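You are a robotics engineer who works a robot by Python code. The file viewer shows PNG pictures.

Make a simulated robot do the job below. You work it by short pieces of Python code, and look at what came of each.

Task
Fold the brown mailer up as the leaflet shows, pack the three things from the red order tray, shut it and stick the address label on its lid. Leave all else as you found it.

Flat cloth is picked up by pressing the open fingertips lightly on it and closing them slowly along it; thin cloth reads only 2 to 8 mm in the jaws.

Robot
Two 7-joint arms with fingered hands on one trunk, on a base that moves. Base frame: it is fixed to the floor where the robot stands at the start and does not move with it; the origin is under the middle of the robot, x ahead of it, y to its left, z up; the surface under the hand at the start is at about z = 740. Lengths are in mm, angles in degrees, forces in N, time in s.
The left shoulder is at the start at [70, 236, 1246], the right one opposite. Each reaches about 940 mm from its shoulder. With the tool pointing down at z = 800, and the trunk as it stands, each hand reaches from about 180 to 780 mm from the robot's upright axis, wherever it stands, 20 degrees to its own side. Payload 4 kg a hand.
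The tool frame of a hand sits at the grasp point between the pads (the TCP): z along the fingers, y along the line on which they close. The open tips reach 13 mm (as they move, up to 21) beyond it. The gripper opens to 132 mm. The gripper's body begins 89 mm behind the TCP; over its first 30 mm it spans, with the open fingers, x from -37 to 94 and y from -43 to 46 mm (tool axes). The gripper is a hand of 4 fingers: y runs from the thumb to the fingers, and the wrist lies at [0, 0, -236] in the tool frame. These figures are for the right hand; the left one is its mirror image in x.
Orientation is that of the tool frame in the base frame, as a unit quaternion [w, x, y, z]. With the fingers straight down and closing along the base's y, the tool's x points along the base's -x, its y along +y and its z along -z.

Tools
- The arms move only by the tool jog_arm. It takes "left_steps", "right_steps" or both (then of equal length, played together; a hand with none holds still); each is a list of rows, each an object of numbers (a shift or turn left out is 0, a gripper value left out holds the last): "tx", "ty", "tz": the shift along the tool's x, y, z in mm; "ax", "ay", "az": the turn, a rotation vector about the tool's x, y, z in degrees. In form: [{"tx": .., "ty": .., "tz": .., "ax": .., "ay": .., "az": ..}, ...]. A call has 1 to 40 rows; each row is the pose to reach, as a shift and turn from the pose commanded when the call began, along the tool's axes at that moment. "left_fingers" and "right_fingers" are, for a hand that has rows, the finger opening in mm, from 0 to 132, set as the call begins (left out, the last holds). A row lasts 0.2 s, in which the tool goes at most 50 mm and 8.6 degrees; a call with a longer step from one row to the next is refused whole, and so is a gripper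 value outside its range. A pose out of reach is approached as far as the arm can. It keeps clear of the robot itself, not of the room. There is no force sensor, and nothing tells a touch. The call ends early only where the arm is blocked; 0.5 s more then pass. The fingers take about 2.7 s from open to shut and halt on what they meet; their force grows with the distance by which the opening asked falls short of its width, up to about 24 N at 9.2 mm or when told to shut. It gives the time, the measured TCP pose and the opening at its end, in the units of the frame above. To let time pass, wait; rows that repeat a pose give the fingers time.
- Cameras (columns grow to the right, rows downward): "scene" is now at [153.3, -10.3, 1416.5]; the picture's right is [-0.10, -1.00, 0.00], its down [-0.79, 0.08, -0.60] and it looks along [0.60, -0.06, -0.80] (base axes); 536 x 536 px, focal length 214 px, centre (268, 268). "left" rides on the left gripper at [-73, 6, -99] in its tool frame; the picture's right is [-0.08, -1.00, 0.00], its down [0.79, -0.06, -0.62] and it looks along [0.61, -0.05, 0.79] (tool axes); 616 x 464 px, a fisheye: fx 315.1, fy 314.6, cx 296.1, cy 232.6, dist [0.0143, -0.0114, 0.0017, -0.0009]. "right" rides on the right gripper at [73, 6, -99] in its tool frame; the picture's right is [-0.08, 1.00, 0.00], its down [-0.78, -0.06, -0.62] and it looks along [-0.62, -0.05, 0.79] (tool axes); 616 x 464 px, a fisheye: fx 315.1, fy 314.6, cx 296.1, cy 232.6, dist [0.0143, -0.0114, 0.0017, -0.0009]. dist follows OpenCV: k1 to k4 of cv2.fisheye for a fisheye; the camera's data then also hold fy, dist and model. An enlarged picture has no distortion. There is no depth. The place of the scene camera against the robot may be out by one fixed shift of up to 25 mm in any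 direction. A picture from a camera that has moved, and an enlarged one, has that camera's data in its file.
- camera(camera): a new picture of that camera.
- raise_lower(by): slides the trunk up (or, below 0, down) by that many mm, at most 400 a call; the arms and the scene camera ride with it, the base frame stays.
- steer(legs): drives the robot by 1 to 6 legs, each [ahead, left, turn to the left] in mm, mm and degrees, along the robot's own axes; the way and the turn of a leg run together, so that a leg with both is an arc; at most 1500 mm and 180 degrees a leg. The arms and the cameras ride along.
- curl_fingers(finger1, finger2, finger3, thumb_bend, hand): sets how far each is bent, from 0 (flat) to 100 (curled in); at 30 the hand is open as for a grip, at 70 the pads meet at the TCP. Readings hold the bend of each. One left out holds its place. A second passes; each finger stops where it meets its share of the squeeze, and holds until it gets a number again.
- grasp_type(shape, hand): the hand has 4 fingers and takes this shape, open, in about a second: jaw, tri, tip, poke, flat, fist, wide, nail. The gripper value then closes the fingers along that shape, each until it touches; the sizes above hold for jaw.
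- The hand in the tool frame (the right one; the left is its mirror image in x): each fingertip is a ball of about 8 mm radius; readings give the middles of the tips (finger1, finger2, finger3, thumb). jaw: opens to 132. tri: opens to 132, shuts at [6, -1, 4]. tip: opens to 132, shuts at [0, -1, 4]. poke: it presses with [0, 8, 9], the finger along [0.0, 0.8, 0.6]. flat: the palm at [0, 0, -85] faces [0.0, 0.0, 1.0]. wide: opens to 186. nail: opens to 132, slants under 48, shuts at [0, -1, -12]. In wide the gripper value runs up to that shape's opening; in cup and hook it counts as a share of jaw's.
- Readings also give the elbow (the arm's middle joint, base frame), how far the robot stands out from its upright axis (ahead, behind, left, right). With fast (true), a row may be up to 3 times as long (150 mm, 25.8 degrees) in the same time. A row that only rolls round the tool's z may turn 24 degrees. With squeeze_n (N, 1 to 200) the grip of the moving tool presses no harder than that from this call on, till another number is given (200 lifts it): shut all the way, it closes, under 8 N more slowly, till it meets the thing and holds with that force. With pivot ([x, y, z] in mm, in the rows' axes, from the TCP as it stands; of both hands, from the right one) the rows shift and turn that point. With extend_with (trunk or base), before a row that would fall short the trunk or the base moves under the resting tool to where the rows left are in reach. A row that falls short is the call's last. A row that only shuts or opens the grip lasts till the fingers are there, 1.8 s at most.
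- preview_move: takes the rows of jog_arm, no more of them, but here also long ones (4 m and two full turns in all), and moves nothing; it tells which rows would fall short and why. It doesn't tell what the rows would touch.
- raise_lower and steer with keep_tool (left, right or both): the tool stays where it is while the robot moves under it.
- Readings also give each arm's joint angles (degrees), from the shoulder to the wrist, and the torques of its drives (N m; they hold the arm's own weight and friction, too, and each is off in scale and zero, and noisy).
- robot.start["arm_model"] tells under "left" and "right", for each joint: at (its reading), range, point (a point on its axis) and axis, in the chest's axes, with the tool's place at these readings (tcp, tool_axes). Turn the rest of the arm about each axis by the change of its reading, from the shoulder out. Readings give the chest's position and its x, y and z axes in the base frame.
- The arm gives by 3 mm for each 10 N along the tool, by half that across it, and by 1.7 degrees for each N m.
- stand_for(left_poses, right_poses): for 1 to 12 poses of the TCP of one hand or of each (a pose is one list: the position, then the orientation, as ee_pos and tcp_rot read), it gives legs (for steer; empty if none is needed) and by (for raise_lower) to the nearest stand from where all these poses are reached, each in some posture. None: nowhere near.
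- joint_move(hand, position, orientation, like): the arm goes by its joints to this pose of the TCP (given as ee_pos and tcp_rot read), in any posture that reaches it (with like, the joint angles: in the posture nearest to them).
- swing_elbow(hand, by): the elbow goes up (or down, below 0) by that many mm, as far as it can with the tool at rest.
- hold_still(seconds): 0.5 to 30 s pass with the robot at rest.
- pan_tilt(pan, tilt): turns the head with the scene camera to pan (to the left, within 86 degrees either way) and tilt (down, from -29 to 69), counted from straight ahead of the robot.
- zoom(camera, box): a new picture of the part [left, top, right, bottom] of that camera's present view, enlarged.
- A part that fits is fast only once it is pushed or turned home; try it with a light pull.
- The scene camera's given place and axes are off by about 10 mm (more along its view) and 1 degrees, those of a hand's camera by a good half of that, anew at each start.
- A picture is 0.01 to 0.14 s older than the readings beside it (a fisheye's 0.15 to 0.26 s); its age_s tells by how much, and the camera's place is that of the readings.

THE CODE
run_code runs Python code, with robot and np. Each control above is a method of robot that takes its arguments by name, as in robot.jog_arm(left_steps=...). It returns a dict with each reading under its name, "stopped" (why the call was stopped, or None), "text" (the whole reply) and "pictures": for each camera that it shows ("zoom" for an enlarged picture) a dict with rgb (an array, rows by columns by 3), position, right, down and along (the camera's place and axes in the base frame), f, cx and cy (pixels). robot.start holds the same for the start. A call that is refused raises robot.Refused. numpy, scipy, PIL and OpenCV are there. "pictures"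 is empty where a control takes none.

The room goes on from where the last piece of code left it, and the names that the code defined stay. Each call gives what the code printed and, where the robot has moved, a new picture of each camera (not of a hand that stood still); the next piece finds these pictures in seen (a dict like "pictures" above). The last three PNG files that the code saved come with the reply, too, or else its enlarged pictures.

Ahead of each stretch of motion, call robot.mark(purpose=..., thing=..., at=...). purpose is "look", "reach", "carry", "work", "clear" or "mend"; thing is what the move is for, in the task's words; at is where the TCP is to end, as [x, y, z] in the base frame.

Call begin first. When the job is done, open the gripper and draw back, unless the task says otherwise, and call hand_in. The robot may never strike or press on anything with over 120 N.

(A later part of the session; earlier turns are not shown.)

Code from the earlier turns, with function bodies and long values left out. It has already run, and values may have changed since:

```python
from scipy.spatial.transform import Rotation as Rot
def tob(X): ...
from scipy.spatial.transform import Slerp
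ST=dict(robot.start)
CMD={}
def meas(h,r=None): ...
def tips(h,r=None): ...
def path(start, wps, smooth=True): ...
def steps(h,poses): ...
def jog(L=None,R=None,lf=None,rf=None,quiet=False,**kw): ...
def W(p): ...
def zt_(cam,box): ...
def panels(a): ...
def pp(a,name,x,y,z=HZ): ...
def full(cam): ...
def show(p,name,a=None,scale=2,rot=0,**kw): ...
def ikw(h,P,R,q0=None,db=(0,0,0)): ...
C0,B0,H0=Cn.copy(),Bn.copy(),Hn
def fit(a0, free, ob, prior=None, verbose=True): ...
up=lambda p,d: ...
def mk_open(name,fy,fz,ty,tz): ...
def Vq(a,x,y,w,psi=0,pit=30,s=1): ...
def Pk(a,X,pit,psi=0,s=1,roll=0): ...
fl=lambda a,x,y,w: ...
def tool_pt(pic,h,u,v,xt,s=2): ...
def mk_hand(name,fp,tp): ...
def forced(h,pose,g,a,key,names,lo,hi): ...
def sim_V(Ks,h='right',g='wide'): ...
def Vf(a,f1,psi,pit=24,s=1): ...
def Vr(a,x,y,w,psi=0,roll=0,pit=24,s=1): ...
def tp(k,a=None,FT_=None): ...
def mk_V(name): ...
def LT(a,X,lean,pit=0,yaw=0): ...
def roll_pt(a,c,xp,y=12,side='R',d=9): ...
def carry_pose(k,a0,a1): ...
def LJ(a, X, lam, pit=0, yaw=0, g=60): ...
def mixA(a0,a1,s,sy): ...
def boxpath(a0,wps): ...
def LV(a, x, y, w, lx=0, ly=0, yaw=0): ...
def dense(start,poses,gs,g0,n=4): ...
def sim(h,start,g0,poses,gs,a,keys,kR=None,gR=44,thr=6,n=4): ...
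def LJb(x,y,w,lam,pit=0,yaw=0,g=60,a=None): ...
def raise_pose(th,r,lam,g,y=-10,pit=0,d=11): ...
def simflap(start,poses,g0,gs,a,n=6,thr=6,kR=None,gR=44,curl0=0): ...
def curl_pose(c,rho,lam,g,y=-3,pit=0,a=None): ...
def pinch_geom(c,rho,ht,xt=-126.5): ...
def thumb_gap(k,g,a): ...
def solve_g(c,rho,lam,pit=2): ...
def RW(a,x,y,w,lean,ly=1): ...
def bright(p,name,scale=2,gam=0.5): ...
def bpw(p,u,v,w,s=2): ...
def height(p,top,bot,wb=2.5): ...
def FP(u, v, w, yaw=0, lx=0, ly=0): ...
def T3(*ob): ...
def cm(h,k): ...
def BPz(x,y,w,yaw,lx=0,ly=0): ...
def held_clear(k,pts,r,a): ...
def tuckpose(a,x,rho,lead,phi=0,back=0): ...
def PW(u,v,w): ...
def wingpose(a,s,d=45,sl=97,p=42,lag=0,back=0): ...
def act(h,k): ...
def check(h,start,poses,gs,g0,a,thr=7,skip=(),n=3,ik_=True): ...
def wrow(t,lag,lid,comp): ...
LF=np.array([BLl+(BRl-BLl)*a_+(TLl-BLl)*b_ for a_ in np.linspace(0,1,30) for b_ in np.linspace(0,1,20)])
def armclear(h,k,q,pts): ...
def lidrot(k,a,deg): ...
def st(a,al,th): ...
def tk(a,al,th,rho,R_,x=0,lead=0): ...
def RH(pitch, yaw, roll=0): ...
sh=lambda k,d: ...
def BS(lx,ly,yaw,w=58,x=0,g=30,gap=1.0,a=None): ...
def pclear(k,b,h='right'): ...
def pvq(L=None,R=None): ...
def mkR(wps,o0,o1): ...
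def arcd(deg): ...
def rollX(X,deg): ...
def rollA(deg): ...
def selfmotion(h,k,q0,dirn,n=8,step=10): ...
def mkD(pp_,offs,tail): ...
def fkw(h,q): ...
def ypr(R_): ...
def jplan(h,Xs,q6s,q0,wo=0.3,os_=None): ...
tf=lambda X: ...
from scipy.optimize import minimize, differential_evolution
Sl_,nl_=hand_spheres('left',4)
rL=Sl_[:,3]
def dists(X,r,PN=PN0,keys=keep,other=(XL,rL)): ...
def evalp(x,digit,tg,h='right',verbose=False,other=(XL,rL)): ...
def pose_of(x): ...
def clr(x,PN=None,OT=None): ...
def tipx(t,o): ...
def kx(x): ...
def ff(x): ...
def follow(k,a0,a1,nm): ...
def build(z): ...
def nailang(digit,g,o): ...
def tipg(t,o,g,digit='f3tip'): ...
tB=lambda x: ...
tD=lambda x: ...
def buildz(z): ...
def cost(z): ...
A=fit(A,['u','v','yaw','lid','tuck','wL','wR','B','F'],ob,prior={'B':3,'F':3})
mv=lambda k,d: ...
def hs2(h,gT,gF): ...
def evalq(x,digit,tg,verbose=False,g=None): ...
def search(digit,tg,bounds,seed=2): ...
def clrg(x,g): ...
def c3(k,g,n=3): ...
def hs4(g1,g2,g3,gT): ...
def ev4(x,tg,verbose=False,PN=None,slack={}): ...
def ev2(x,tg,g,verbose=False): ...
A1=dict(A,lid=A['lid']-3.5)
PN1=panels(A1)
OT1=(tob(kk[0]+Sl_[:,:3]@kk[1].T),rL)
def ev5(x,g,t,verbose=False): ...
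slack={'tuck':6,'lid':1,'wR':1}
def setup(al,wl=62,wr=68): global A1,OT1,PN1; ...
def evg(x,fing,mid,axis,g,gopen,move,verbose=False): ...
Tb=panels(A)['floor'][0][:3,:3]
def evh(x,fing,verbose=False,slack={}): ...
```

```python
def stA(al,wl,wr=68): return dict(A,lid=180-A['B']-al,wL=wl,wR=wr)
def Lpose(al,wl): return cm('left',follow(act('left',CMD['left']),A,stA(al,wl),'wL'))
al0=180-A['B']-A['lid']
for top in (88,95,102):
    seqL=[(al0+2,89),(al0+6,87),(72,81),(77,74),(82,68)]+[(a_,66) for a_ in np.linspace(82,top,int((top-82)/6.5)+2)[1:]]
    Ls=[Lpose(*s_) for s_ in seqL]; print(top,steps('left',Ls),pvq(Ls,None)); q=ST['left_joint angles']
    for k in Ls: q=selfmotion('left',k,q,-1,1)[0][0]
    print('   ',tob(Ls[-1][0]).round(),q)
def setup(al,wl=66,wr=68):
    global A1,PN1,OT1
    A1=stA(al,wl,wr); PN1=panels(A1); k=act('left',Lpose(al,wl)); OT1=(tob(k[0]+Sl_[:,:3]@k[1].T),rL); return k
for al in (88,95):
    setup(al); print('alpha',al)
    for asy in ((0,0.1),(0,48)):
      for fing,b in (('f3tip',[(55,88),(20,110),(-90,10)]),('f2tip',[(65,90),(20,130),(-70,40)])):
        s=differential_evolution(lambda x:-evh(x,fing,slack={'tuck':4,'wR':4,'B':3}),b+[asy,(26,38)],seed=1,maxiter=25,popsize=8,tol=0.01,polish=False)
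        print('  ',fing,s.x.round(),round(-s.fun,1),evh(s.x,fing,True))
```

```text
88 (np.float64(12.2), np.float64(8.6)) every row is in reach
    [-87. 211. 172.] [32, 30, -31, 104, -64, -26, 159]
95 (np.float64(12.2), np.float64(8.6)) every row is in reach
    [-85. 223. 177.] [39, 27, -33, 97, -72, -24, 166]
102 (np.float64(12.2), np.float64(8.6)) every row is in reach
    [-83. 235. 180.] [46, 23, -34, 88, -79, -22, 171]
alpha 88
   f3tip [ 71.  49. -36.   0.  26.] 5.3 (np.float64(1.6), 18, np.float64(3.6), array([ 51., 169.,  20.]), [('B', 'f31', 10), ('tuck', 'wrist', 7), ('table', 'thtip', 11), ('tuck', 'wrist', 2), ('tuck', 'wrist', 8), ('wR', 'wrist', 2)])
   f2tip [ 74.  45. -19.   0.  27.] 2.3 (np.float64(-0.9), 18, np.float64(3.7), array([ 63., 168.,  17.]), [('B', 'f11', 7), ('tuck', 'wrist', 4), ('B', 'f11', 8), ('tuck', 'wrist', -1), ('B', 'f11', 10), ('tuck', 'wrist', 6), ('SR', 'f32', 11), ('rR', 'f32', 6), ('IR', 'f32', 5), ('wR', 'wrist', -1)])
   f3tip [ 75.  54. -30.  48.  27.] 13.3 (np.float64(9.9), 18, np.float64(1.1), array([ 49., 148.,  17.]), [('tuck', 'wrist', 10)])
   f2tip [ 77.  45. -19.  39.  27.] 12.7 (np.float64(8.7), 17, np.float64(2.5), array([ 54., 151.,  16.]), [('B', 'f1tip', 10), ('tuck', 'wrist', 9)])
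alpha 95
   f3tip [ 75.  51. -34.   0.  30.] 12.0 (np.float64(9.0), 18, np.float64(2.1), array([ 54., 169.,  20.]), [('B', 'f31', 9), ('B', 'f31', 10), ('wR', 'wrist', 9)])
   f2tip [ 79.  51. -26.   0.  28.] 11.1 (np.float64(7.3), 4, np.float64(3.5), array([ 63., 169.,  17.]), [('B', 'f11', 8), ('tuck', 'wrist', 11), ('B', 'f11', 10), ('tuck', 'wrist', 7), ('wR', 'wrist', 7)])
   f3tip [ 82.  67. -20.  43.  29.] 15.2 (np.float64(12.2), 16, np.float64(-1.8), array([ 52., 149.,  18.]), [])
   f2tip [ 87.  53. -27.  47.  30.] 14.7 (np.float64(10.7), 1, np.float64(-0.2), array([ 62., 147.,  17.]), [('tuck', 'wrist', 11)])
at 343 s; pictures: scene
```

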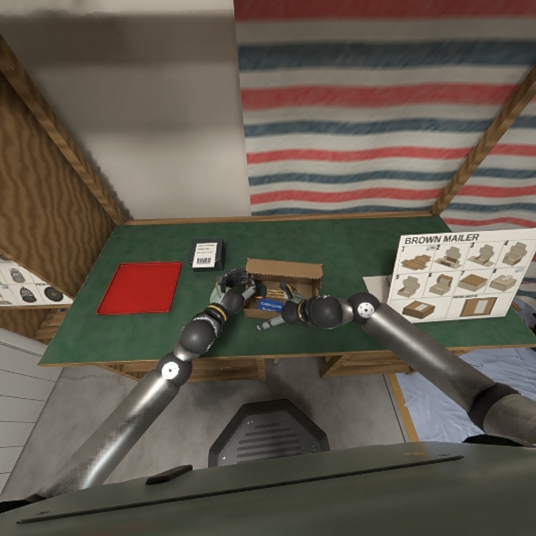

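```python
def Lpose(al,wl,lag=0):
    k=cm('left',follow(act('left',CMD['left']),A,stA(al,wl),'wL')); k2=follow(act('left',CMD['left']),A,stA(al,wl+lag),'wL'); return k[0],k2[1]
seqL=[(al0+2,89,0),(al0+6,87,0),(72,81,2),(77,74,4),(82,68,6),(87,66,6),(92,66,6),(95,66,6)]
Ls=[Lpose(*s_) for s_ in seqL]; setup(95); oG=(76,51,-35)
def tipq(t,o,g,digit):
    S,nm=hs2('right',g,g); R_=B0.T@RH(*o); return np.r_[fl(A,*t)-R_@S[nm.index(digit),:3],o]
xg=tipq((23.5,-34,12.5),oG,72,'thtip'); S,nm=hs2('right',72,72); R_=B0.T@RH(*oG)
print(xg.round(),{d:tf(xg[:3]+R_@S[nm.index(d),:3]).tolist() for d in ('f1tip','f2tip','f3tip','thtip')},c3(kx(xg),72,4),c3(mv(kx(xg),(-7,8,0)),72,4))
kb=CMD['right']; kh=up(kx(xg),26)
Rs=path(kb,[(*mv(kb,(2,-3,22)),2),(W([25,110,100]),RH(54,46,-2),3),(W([45,135,108]),RH(64,48,-18),3),(W([48,152,80]),RH(73,50,-31),3),(*kh,3)])
print(steps('right',Rs),steps('left',Ls))
for i,k in enumerate(Rs):
    s_=seqL[min(i,len(seqL)-1)]; setup(s_[0],s_[1],68 if i>2 else 83); print(i,tob(k[0]).round(),[c3(k,max(72,150-v*i),1) for v in (6,10)])
print(pvq(Ls,Rs+[kx(xg),mv(kx(xg),(20,8,0))])); q=ST['right_joint angles']
for k in Rs: q=selfmotion('right',k,q,-1,1)[0][0]; print(q)
```

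```text
[ 55. 161.  23.  76.  51. -35.] {'f1tip': [-5.4, 52.4, 28.3], 'f2tip': [17.1, 54.6, 23.7], 'f3tip': [39.5, 56.8, 19.1], 'thtip': [23.5, -34.0, 12.5]} [(11, 'B', 'f31'), (19, 'lid', 'f32'), (20, 'F', 'th2'), (24, 'tuck', 'wrist')] [(3, 'B', 'f31'), (11, 'lid', 'f32'), (17, 'tuck', 'wrist'), (28, 'F', 'th2')]
(np.float64(17.6), np.float64(6.8)) (np.float64(12.2), np.float64(7.1))
0 [16. 97. 46.] [[(13, 'F', 'f32')], [(13, 'F', 'f32')]]
1 [17. 96. 58.] [[(20, 'F', 'f32')], [(20, 'F', 'f32')]]
2 [18. 98. 73.] [[(28, 'F', 'thtip')], [(24, 'F', 'thtip')]]
3 [ 21. 104.  90.] [[(23, 'F', 'thtip')], [(17, 'F', 'thtip')]]
4 [ 25. 110. 100.] [[(21, 'F', 'thtip')], [(16, 'F', 'thtip')]]
5 [ 31. 118. 104.] [[(16, 'F', 'thtip')], [(14, 'F', 'thtip')]]
6 [ 40. 127. 107.] [[(13, 'F', 'thtip')], [(15, 'F', 'thtip')]]
7 [ 45. 135. 108.] [[(12, 'F', 'thtip')], [(20, 'F', 'thtip')]]
8 [ 47. 142. 103.] [[(11, 'F', 'thtip')], [(24, 'F', 'thtip')]]
9 [ 47. 147.  92.] [[(11, 'F', 'th0')], [(22, 'F', 'th0')]]
10 [ 48. 152.  80.] [[(13, 'F', 'th1')], [(20, 'F', 'th1')]]
11 [ 50. 156.  70.] [[(16, 'F', 'th1')], [(21, 'F', 'th1')]]
12 [ 53. 159.  59.] [[(15, 'B', 'f3tip')], [(17, 'B', 'f31')]]
13 [ 57. 160.  47.] [[(13, 'B', 'f31')], [(13, 'B', 'f31')]]
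every row is in reach
[8, 36, -34, 119, -49, -48, 153]
[9, 36, -33, 120, -53, -48, 157]
[12, 36, -33, 122, -59, -49, 161]
[16, 36, -32, 122, -66, -48, 166]
[19, 36, -32, 122, -70, -48, 169]
[24, 35, -34, 120, -78, -45, 170]
[29, 35, -36, 117, -84, -43, 169]
[34, 34, -38, 114, -89, -41, 167]
[37, 32, -40, 110, -92, -40, 163]
[39, 31, -42, 105, -93, -40, 158]
[41, 29, -44, 101, -94, -40, 153]
[41, 28, -45, 98, -93, -40, 149]
[41, 28, -45, 96, -92, -41, 145]
[41, 28, -46, 94, -91, -41, 142]
at 343 s; pictures: scene
```

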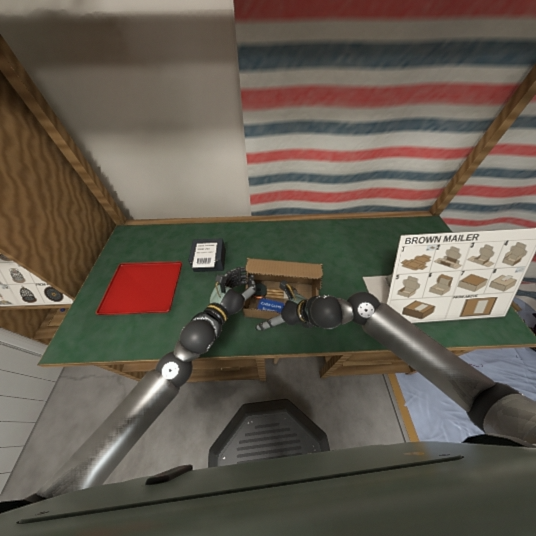

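```python
R1_=path(kb,[(*mv(kb,(2,-3,22)),2),(W([24,106,98]),RH(54,46,-2),3),(W([36,122,108]),RH(60,48,-10),3)])
robot.mark(purpose='mend',thing='lid, raise it to set the things right',at=Ls[-1][0].round().tolist())
r=jog(Ls,R1_,rf=72); Aold=dict(A); A1=stA(95,66)
pl_=full('left'); pr_=full('right'); show(pl_,'b.png',A1,2); show(pr_,'c.png',A1,2); ps=zt_('scene',[210,200,350,340]); show(ps,'a.png',A1,2)
```

```text
left tcp [-90.8 224.6 175.5] err [-5.5  1.9 -1. ] rot err [0.3 0.4 0.2] open 0.1 q [36, 27, -31, 102, -72, -31, 172] 
    tips [[-84.5, 245.1, 186.2], [-90.7, 227.0, 173.0], [-98.3, 209.3, 160.5], [-78.7, 219.9, 173.8]] bend [71.0, 73.0, 75.0, 70.0]
right tcp [ 34.3 122.8 109.2] err [-1.7  0.8  1.2] rot err [ 0.6 -0.3  0.1] open 72.3 q [30, 35, -37, 120, -84, -44, 173] 
    tips [[38.3, 169.8, 119.5], [55.9, 160.1, 109.3], [72.4, 149.7, 96.9], [6.7, 85.1, 101.1]] bend [49.0, 49.0, 49.0, 47.0]
at 345 s; pictures: scene, right, left, b.png, c.png, a.png
```

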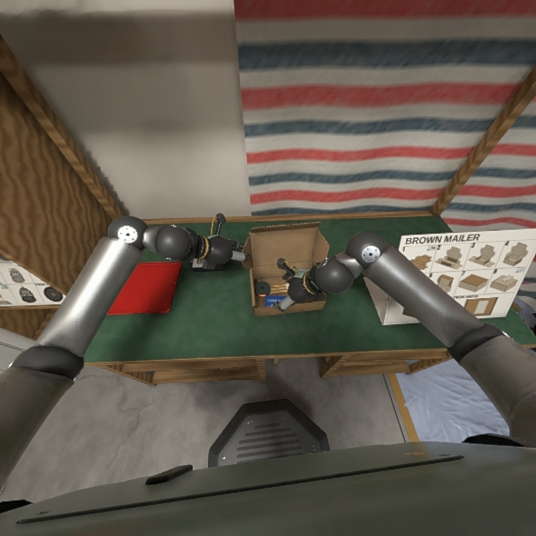

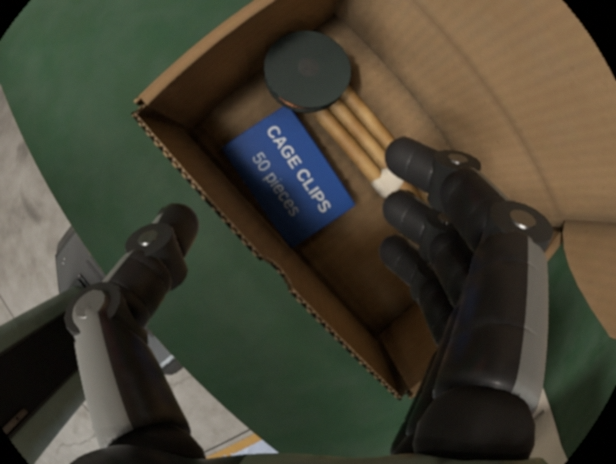

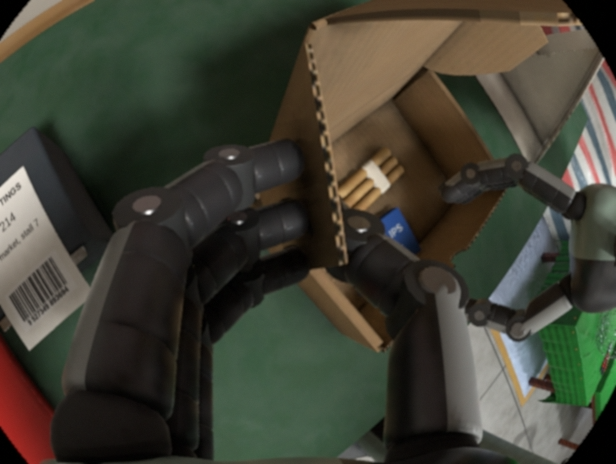

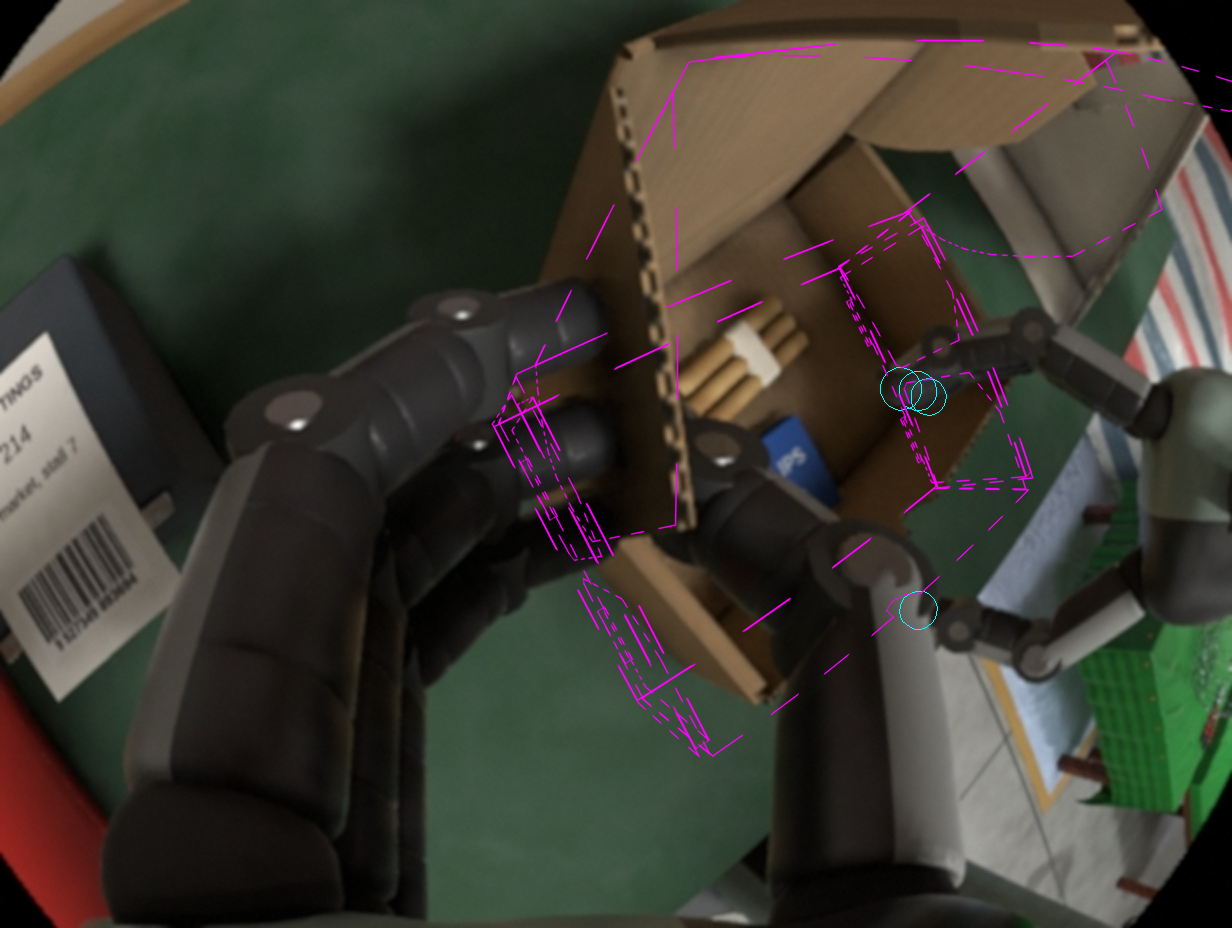

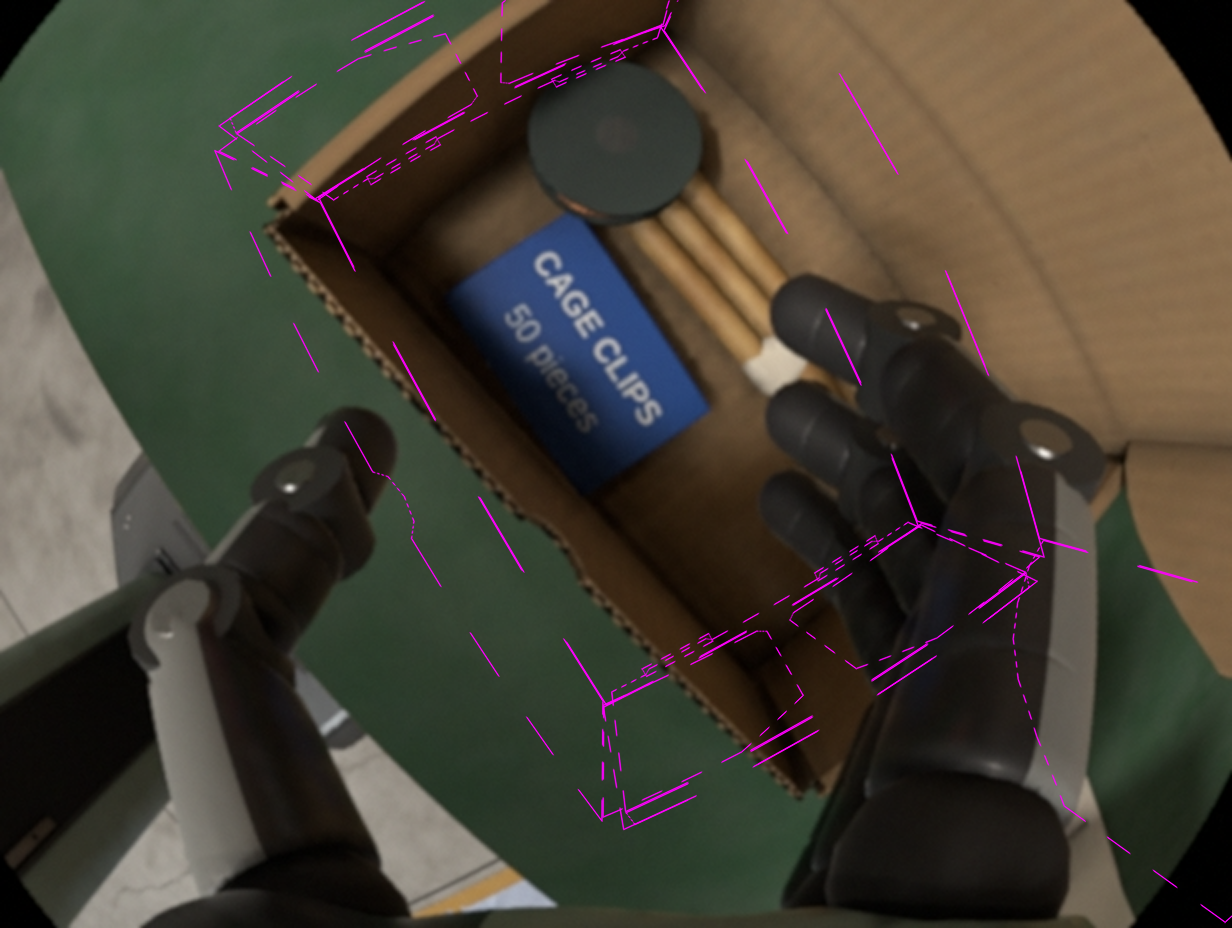

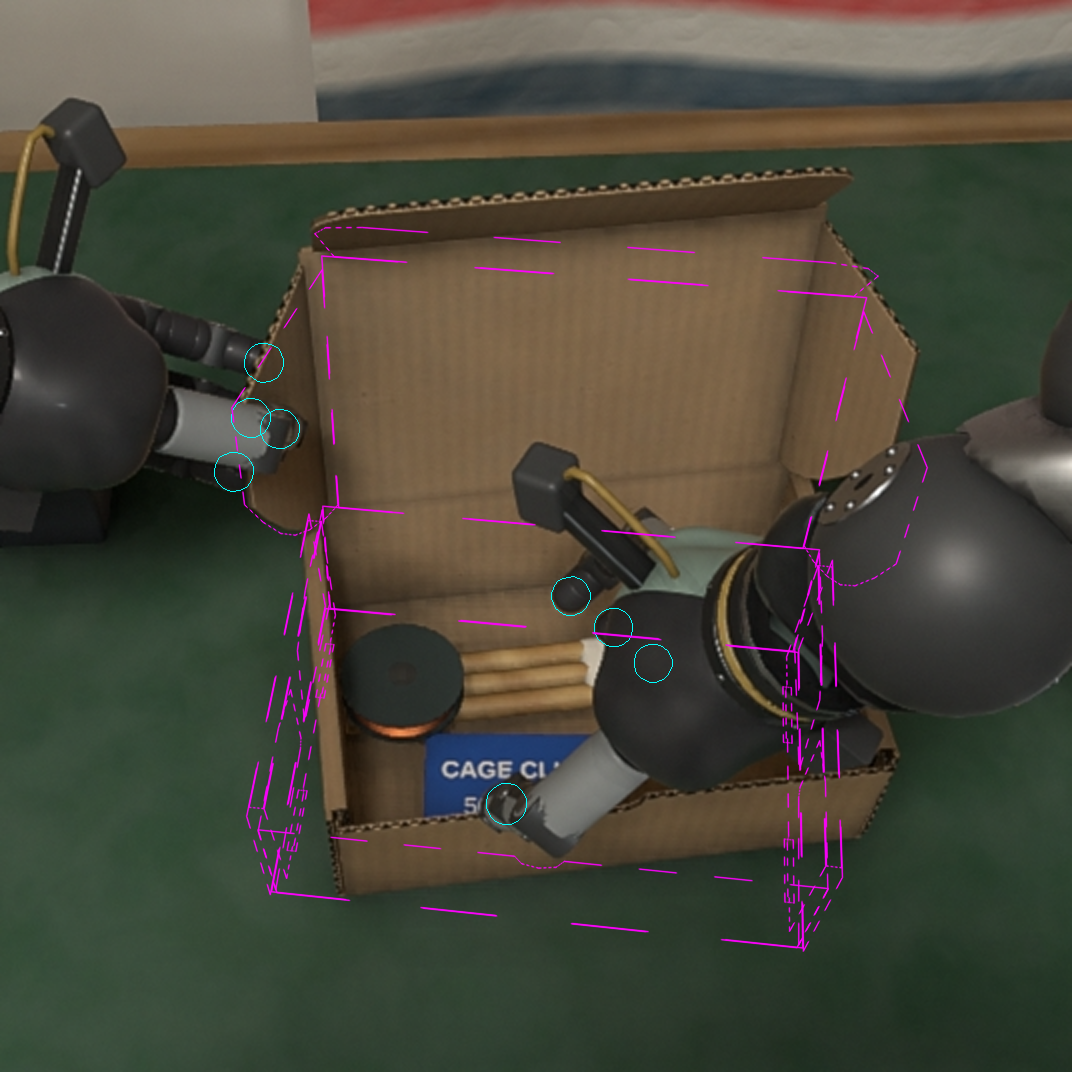

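```python
ob=[(ps,2,'lid',-107,300,313,250),(ps,2,'lid',107,300,827,205),(ps,2,'lid',-107,151,326,506),(ps,2,'B',110,151,782,461),(ps,2,'floor',-117,-76,343,893),(ps,2,'floor',117,-76,860,836),(ps,2,'F',-114.5,-150.5,335,832),(ps,2,'F',114.5,-150.5,893,760),(ps,2,'wR',172.5,271,918,350),(ps,2,'tuck',82,370,830,170),(ps,2,'tuck',-82,370,345,213),
(pl_,2,'lid',-107,300,626,45),(pl_,2,'wL',-172.5,271,686,527),(pl_,2,'B',110,151,850,135),(pl_,2,'floor',110,76,787,199),(pl_,2,'wR',172.5,271,1095,85),(pl_,2,'SL',-193,-77.5,760,703),
(pr_,2,'F',-114.5,-150.5,268,228),(pr_,2,'F',114.5,-150.5,800,795),(pr_,2,'floor',-110,-74.5,388,258),(pr_,2,'B',110,151,1120,452),(pr_,2,'floor',110,-74.5,750,668)]
A=fit(dict(A1,yaw=4,u=45,v=175,wL=55,wR=55),['u','v','w','yaw','pitch','roll','lid','tuck','wL','wR','B','F'],ob,prior={'B':3,'F':3})
for c in [(-117,-76),(-117,76),(117,-76),(117,76)]: print(c,pp(A,'floor',*c,0).round(1))
show(ps,'a.png',A,2); show(pl_,'b.png',A,2); show(pr_,'c.png',A,2)
Xb,res=T3((pr_,711,408),(pl_,797,417)); print('blue BR',tf(Xb),res); print('blue',[tf(bpw(pr_,u,v,Xb[2])).tolist() for u,v in ((588,493),(447,297),(570,213))])
print('dowel ends',[tf(bpw(pl_,u,v,12)).tolist() for u,v in ((776,303),(790,320),(804,338))],'edges',tf(bpw(pr_,700,315,10)),tf(bpw(pr_,760,238,10)))
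print('spool',tf(T3((pr_,615,133),(ps,402,672))[0]))
```

```text
{'u': 48.3, 'v': 181.2, 'w': 0.1, 'yaw': 4.3, 'pitch': 0.2, 'roll': -0.2, 'lid': -2.8, 'tuck': 43.2, 'wL': 61.0, 'wR': 68.2, 'B': 86.2, 'F': 85.5} res [4.5, 0.6, 1.5, 2.2, 1.7, 2.2, 3.1, 3.2, 0.1, 5.4, 7.9, 2.1, 0.6, 0.4, 3.0, 3.3, 0.6, 0.9, 0.7, 5.6, 1.7, 2.5]
(-117, -76) [-62.7  96.6  -0.6]
(-117, 76) [-74.1 248.2  -0. ]
(117, -76) [170.7 114.2   0.2]
(117, 76) [159.3 265.8   0.8]
blue BR [ 10.7 -19.8  16.5] [1.1, 1.1]
blue [[5.0, -71.1, 16.7], [-78.6, -61.8, 17.0], [-72.3, -10.7, 16.8]]
dowel ends [[47.3, 32.1, 11.6], [48.0, 19.9, 11.7], [48.4, 7.0, 11.7]] edges [-15.2   1.1   9.9] [-22.2  38.4   9.8]
spool [-81.2  16.8  29.1]
at 345 s; pictures: a.png, b.png, c.png
```

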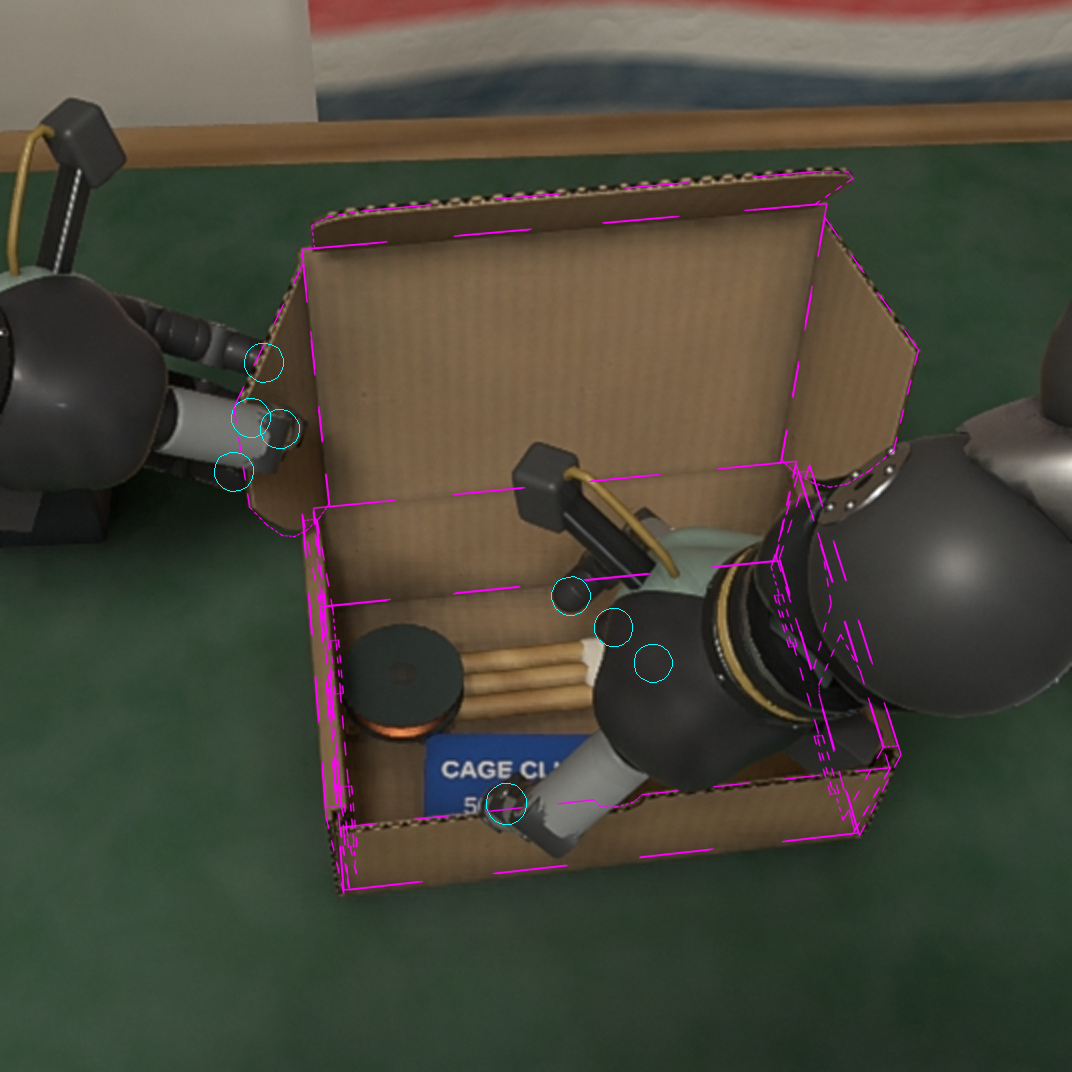

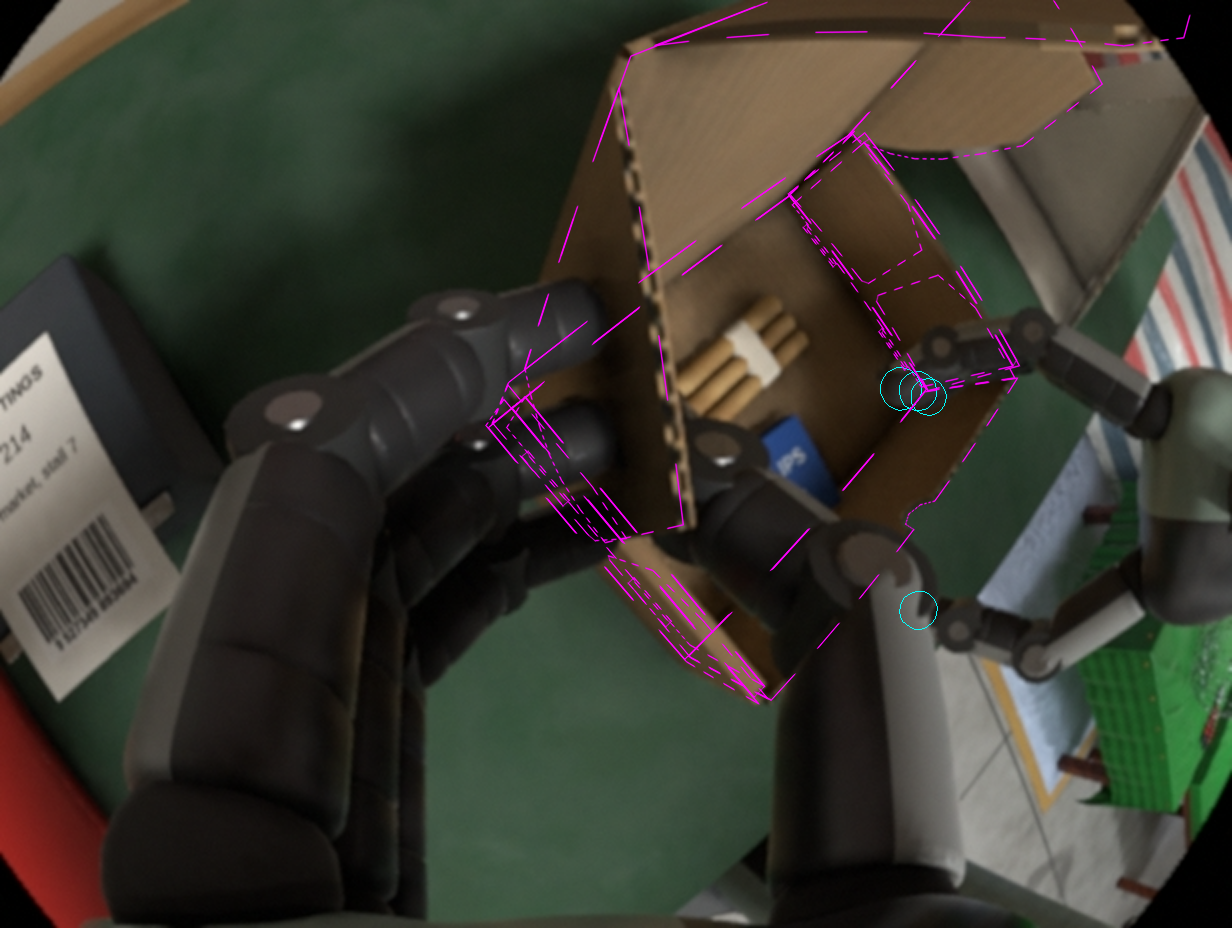

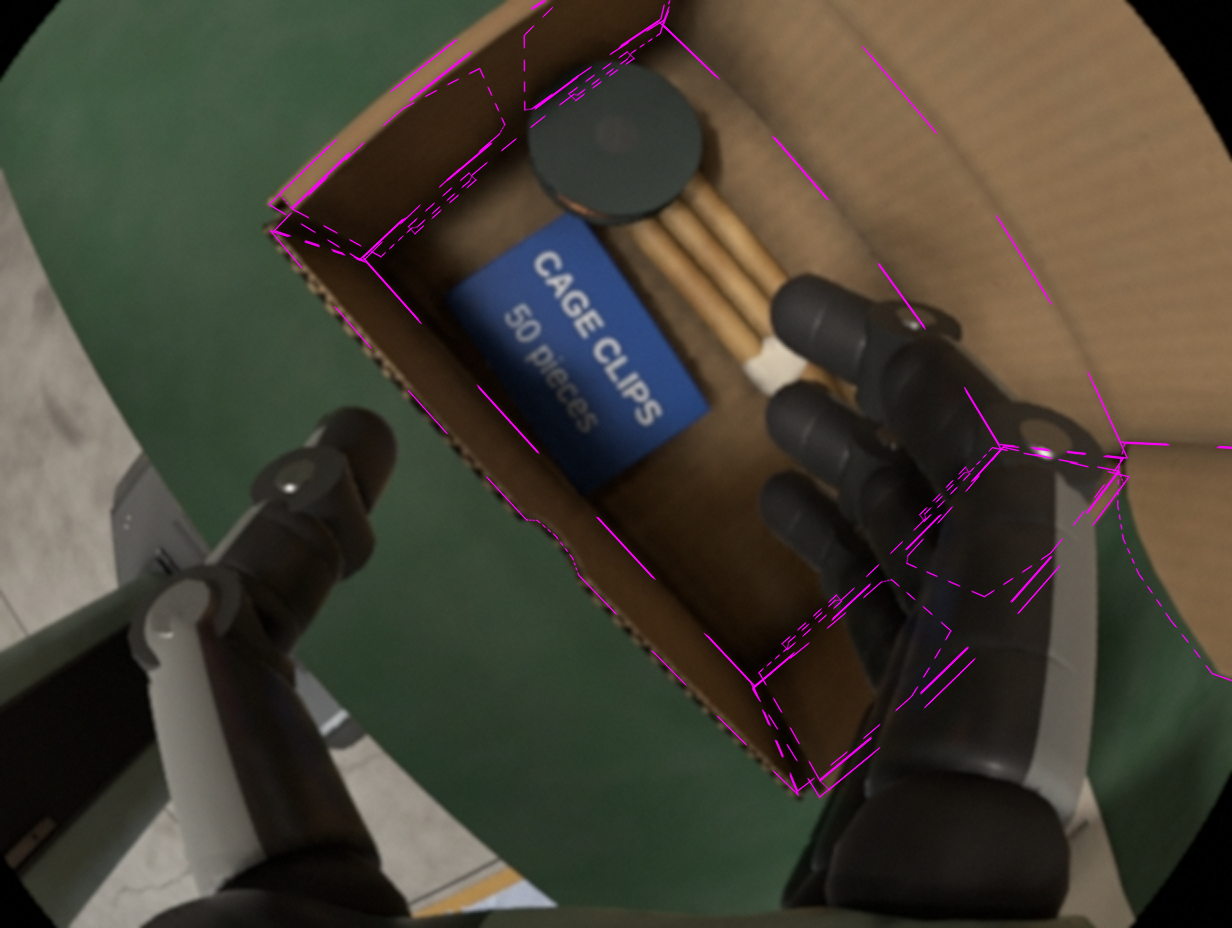

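```python
A.update(w=0.3,pitch=0,roll=0); A0=dict(A); PN1=panels(A); PL,RL=meas('left'); OT1=(tob(PL+Sl_[:,:3]@RL.T),rL); Tb=panels(A)['floor'][0][:3,:3]
def info(oG):
    xg=tipq((22.5,-33,12.5),oG,72,'thtip'); R_=B0.T@RH(*oG); out=[]
    for g,dd in ((72,(0,0,0)),(36,(-2,8,0))):
        S,nm=hs2('right',g,g); out.append([tf(xg[:3]+Tb@np.array(dd,float)+R_@S[nm.index(d),:3]).round().tolist() for d in ('f2tip','f3tip','thtip')])
    return xg,out
for oG in [(74,68,-25),(78,66,-24),(80,58,-28),(76,72,-21)]:
    xg,o=info(oG); kh=up(kx(xg),24); Rs=path(CMD['right'],[(W([58,160,108]),Slerp([0,1],Rot.from_matrix([CMD['right'][1],RH(*oG)]))(0.6).as_matrix(),3),(*up(kx(xg),62),3),(*kh,3)])
    print(oG,o,c3(kx(xg),72,2),c3(mv(kx(xg),(-7,8,0)),72,3),c3(mv(kx(xg),(22,8,0)),36,2),min(c3(k,72,1) for k in Rs),steps('right',Rs)); print('   ',pvq(None,Rs+[kx(xg),mv(kx(xg),(22,8,0))]))
```

```text
(74, 68, -25) [[[26.0, 56.0, 22.0], [48.0, 56.0, 16.0], [22.0, -33.0, 12.0]], [[23.0, 46.0, 20.0], [45.0, 46.0, 14.0], [21.0, -7.0, 15.0]]] [(10, 'B', 'f31'), (16, 'lid', 'f11')] [(2, 'B', 'f31'), (8, 'lid', 'f11'), (18, 'tuck', 'wrist')] [(0, 'wR', 'wrist'), (12, 'B', 'f32')] [(12, 'B', 'f31')] (np.float64(18.2), np.float64(7.4))
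    every row is in reach
(78, 66, -24) [[[30.0, 56.0, 19.0], [52.0, 54.0, 14.0], [22.0, -33.0, 12.0]], [[26.0, 46.0, 17.0], [49.0, 45.0, 13.0], [22.0, -7.0, 14.0]]] [(8, 'B', 'f11'), (14, 'lid', 'f12')] [(0, 'B', 'f11'), (6, 'lid', 'f12'), (12, 'tuck', 'wrist')] [(4, 'wR', 'wrist'), (9, 'B', 'f12')] [(10, 'B', 'f11')] (np.float64(18.9), np.float64(7.2))
    every row is in reach
(80, 58, -28) [[[36.0, 55.0, 19.0], [58.0, 52.0, 15.0], [22.0, -33.0, 12.0]], [[31.0, 46.0, 17.0], [54.0, 42.0, 14.0], [23.0, -7.0, 14.0]]] [(7, 'B', 'f11'), (13, 'lid', 'f12')] [(0, 'B', 'f11'), (5, 'lid', 'f12'), (13, 'tuck', 'wrist')] [(9, 'B', 'f12'), (9, 'lid', 'f12')] [(9, 'B', 'f11')] (np.float64(19.4), np.float64(6.8))
    every row is in reach
(76, 72, -21) [[[25.0, 56.0, 19.0], [48.0, 56.0, 14.0], [22.0, -33.0, 12.0]], [[22.0, 46.0, 18.0], [45.0, 46.0, 12.0], [21.0, -7.0, 14.0]]] [(9, 'B', 'f31'), (14, 'lid', 'f12')] [(1, 'B', 'f31'), (6, 'lid', 'f12'), (10, 'tuck', 'wrist')] [(-1, 'wR', 'wrist'), (10, 'B', 'f32')] [(10, 'tuck', 'wrist')] (np.float64(18.5), np.float64(7.6))
    every row is in reach
at 345 s; pictures: scene
```

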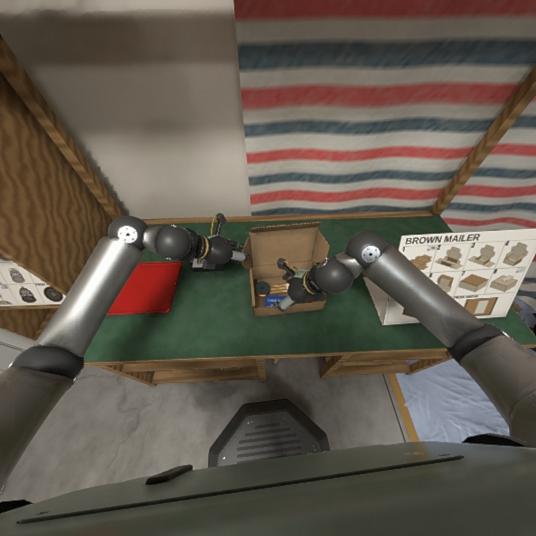

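```python
def info(oG,g0=68):
    xg=tipq((22.5,-33,12.5),oG,g0,'thtip'); R_=B0.T@RH(*oG); out=[]
    for g,dd in ((g0,(0,0,0)),(36,(-2,10,0))):
        S,nm=hs2('right',g,g); out.append([tf(xg[:3]+Tb@np.array(dd,float)+R_@S[nm.index(d),:3]).round().tolist() for d in ('f1tip','f2tip','f3tip','thtip')])
    return xg,out
for oG in [(83,80,-15),(85,75,-20),(82,90,-8),(76,80,-24),(80,78,-24)]:
    xg,o=info(oG); kh=up(kx(xg),24); Rs=path(CMD['right'],[(W([58,160,108]),Slerp([0,1],Rot.from_matrix([CMD['right'][1],RH(*oG)]))(0.6).as_matrix(),4),(*up(kx(xg),62),3),(*kh,3)])
    print(oG,o,c3(kx(xg),68,2),c3(mv(kx(xg),(-7,8,0)),68,3),c3(mv(kx(xg),(18,10,0)),36,2),min(c3(k,68,1) for k in Rs),steps('right',Rs)); print('   ',pvq(None,Rs+[kx(xg),mv(kx(xg),(22,8,0))]))
```

```text
(83, 80, -15) [[[-1.0, 52.0, 17.0], [22.0, 52.0, 14.0], [44.0, 53.0, 11.0], [22.0, -33.0, 12.0]], [[-3.0, 46.0, 16.0], [20.0, 46.0, 13.0], [42.0, 47.0, 11.0], [20.0, -7.0, 13.0]]] [(4, 'tuck', 'wrist'), (10, 'B', 'f31')] [(-4, 'tuck', 'wrist'), (2, 'B', 'f31'), (8, 'lid', 'f12')] [(-6, 'tuck', 'wrist'), (6, 'B', 'f32')] [(-1, 'tuck', 'wrist')] (np.float64(18.6), np.float64(6.5))
    every row is in reach
(85, 75, -20) [[[-2.0, 52.0, 16.0], [22.0, 52.0, 14.0], [44.0, 53.0, 12.0], [22.0, -33.0, 12.0]], [[-3.0, 46.0, 15.0], [20.0, 46.0, 13.0], [43.0, 47.0, 11.0], [20.0, -7.0, 13.0]]] [(3, 'tuck', 'wrist'), (10, 'B', 'f31')] [(-4, 'tuck', 'wrist'), (2, 'B', 'f31'), (8, 'lid', 'f12')] [(-6, 'tuck', 'wrist'), (6, 'B', 'f32')] [(-1, 'tuck', 'wrist')] (np.float64(18.6), np.float64(6.6))
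    every row is in reach
(82, 90, -8) [[[-6.0, 51.0, 16.0], [17.0, 52.0, 13.0], [40.0, 54.0, 10.0], [22.0, -33.0, 12.0]], [[-7.0, 45.0, 16.0], [16.0, 46.0, 13.0], [39.0, 48.0, 9.0], [20.0, -7.0, 13.0]]] [(-2, 'tuck', 'wrist'), (9, 'B', 'f31')] [(-10, 'tuck', 'wrist'), (1, 'B', 'f31'), (6, 'lid', 'f32')] [(-12, 'tuck', 'wrist'), (4, 'B', 'f32')] [(-5, 'tuck', 'wrist')] (np.float64(18.4), np.float64(6.8))
    every row is in reach
(76, 80, -24) [[[-13.0, 47.0, 25.0], [9.0, 51.0, 20.0], [31.0, 55.0, 15.0], [22.0, -33.0, 12.0]], [[-13.0, 41.0, 23.0], [9.0, 45.0, 18.0], [31.0, 49.0, 13.0], [18.0, -7.0, 14.0]]] [(9, 'B', 'f31'), (12, 'tuck', 'wrist')] [(1, 'B', 'f31'), (4, 'tuck', 'wrist'), (8, 'lid', 'f32')] [(4, 'wR', 'wrist'), (5, 'B', 'f32')] [(6, 'tuck', 'wrist')] (np.float64(16.8), np.float64(7.2))
    every row is in reach
(80, 78, -24) [[[-11.0, 48.0, 21.0], [11.0, 52.0, 17.0], [34.0, 55.0, 14.0], [22.0, -33.0, 12.0]], [[-11.0, 43.0, 20.0], [11.0, 46.0, 16.0], [34.0, 49.0, 12.0], [18.0, -7.0, 14.0]]] [(9, 'B', 'f31'), (9, 'tuck', 'wrist')] [(1, 'B', 'f31'), (1, 'tuck', 'wrist'), (7, 'lid', 'f32')] [(-1, 'tuck', 'wrist'), (5, 'B', 'f32')] [(3, 'tuck', 'wrist')] (np.float64(17.3), np.float64(7.2))
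    every row is in reach
at 345 s; pictures: scene
```

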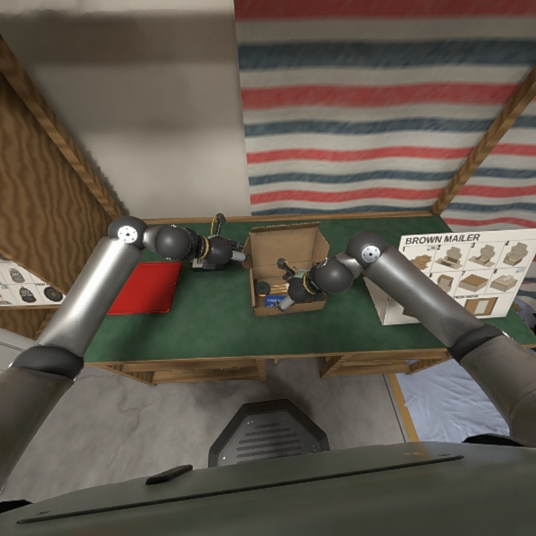

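```python
oG=(76,78,-25); xg,o=info(oG); print(o)
kh=up(kx(xg),20); Rs=path(CMD['right'],[(W([58,158,108]),Slerp([0,1],Rot.from_matrix([CMD['right'][1],RH(*oG)]))(0.6).as_matrix(),3),(*sh(kx(xg),[0,-5,60]),3),(*kh,3)])
print(steps('right',Rs),[c3(k,70,1) for k in Rs]); q=ST['right_joint angles']
for k in Rs[2::3]: o_=armclear('right',k,q,LF); q=o_[0]; print(o_)
robot.mark(purpose='mend',thing='clips box and dowels, set them clear of the walls',at=kx(xg)[0].round().tolist())
r=jog(None,Rs,rf=68); print([tf(X).tolist() for X in tob(tips('right'))],tob(ST['right_elbow']).round())
pl_=full('left'); pr_=full('right'); show(pl_,'b.png',A,2); show(pr_,'c.png',A,2); ps=zt_('scene',[210,200,350,340]); show(ps,'a.png',A,2)
```

```text
[[[-12.0, 48.0, 25.0], [10.0, 51.0, 20.0], [32.0, 55.0, 15.0], [22.0, -33.0, 12.0]], [[-12.0, 42.0, 23.0], [10.0, 46.0, 18.0], [33.0, 49.0, 13.0], [18.0, -7.0, 14.0]]]
(np.float64(15.8), np.float64(9.4)) [[(16, 'F', 'thtip')], [(16, 'F', 'thtip')], [(19, 'F', 'thtip')], [(23, 'F', 'thtip')], [(25, 'tuck', 'wrist')], [(12, 'tuck', 'wrist')], [(12, 'tuck', 'wrist')], [(11, 'tuck', 'wrist')], [(10, 'B', 'f31')]]
(array([ 72.12649207,  44.78926783, -85.63804782, 107.22931468,
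       -64.41782754, -13.5956976 , 154.87885395]), 146, 192, array([411., -13., 427.]), array([134., 122., 329.]))
(array([  81.74056719,   36.57762129, -100.33773763,   93.50185762,
        -61.86918773,   -2.98477781,  136.29882639]), 136, 187, array([368.,  22., 459.]), array([122., 174., 309.]))
(array([ 75.00823837,  35.06493894, -96.97160583,  87.92326038,
       -60.93767453,  -5.9712448 , 130.94432218]), 119, 178, array([360.,  19., 426.]), array([122., 179., 269.]))
Traceback (most recent call last):
  File "code278", line 6, in <module>
    r=jog(None,Rs,rf=68); print([tf(X).tolist() for X in tob(tips('right'))],tob(ST['right_elbow']).round())
  File "code8", line 49, in jog
    r=upd(robot.jog_arm(**kw))
          ~~~~~~~~~~~~~^^^^^^
Refused: row 1 steps farther than a row can; nothing moved
at 345 s; pictures: scene
```

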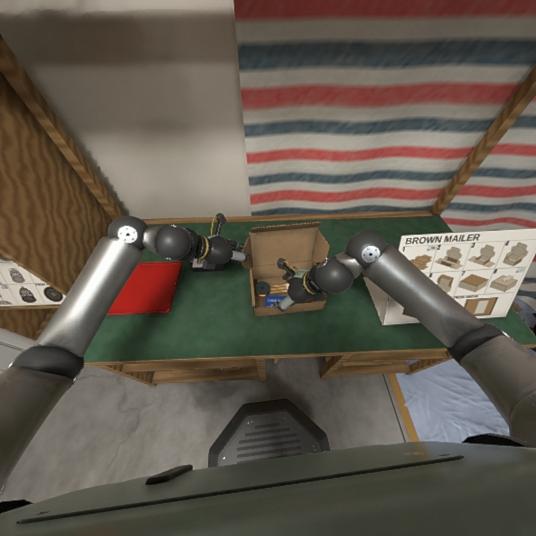

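```python
Rs=path(CMD['right'],[(W([58,158,108]),Slerp([0,1],Rot.from_matrix([CMD['right'][1],RH(*oG)]))(0.6).as_matrix(),4),(*sh(kx(xg),[0,-5,60]),3),(*kh,3)]); print(steps('right',Rs))
robot.mark(purpose='mend',thing='clips box and dowels, set them clear of the walls',at=kx(xg)[0].round().tolist())
r=jog(None,Rs,rf=68); print([tf(X).tolist() for X in tob(tips('right'))],tob(ST['right_elbow']).round())
pl_=full('left'); pr_=full('right'); show(pl_,'b.png',A,2); show(pr_,'c.png',A,2); ps=zt_('scene',[210,200,350,340]); show(ps,'a.png',A,2)
```

```text
(np.float64(16.0), np.float64(7.1))
right tcp [ 64.2 189.7  41.1] err [-2.3 -1.6  1.5] rot err [ 0.4 -0.3  0.3] open 68.3 q [65, 35, -80, 88, -71, -15, 126] 
    tips [[32.3, 225.8, 44.9], [53.7, 231.6, 41.1], [75.4, 237.1, 35.6], [73.0, 148.7, 34.2]] bend [49.0, 49.0, 49.0, 50.0]
[[-12.6, 45.6, 44.6], [9.2, 49.9, 40.8], [31.2, 53.7, 35.3], [22.2, -34.3, 33.9]] [362.   3. 385.]
at 348 s; pictures: scene, right, b.png, c.png, a.png
```

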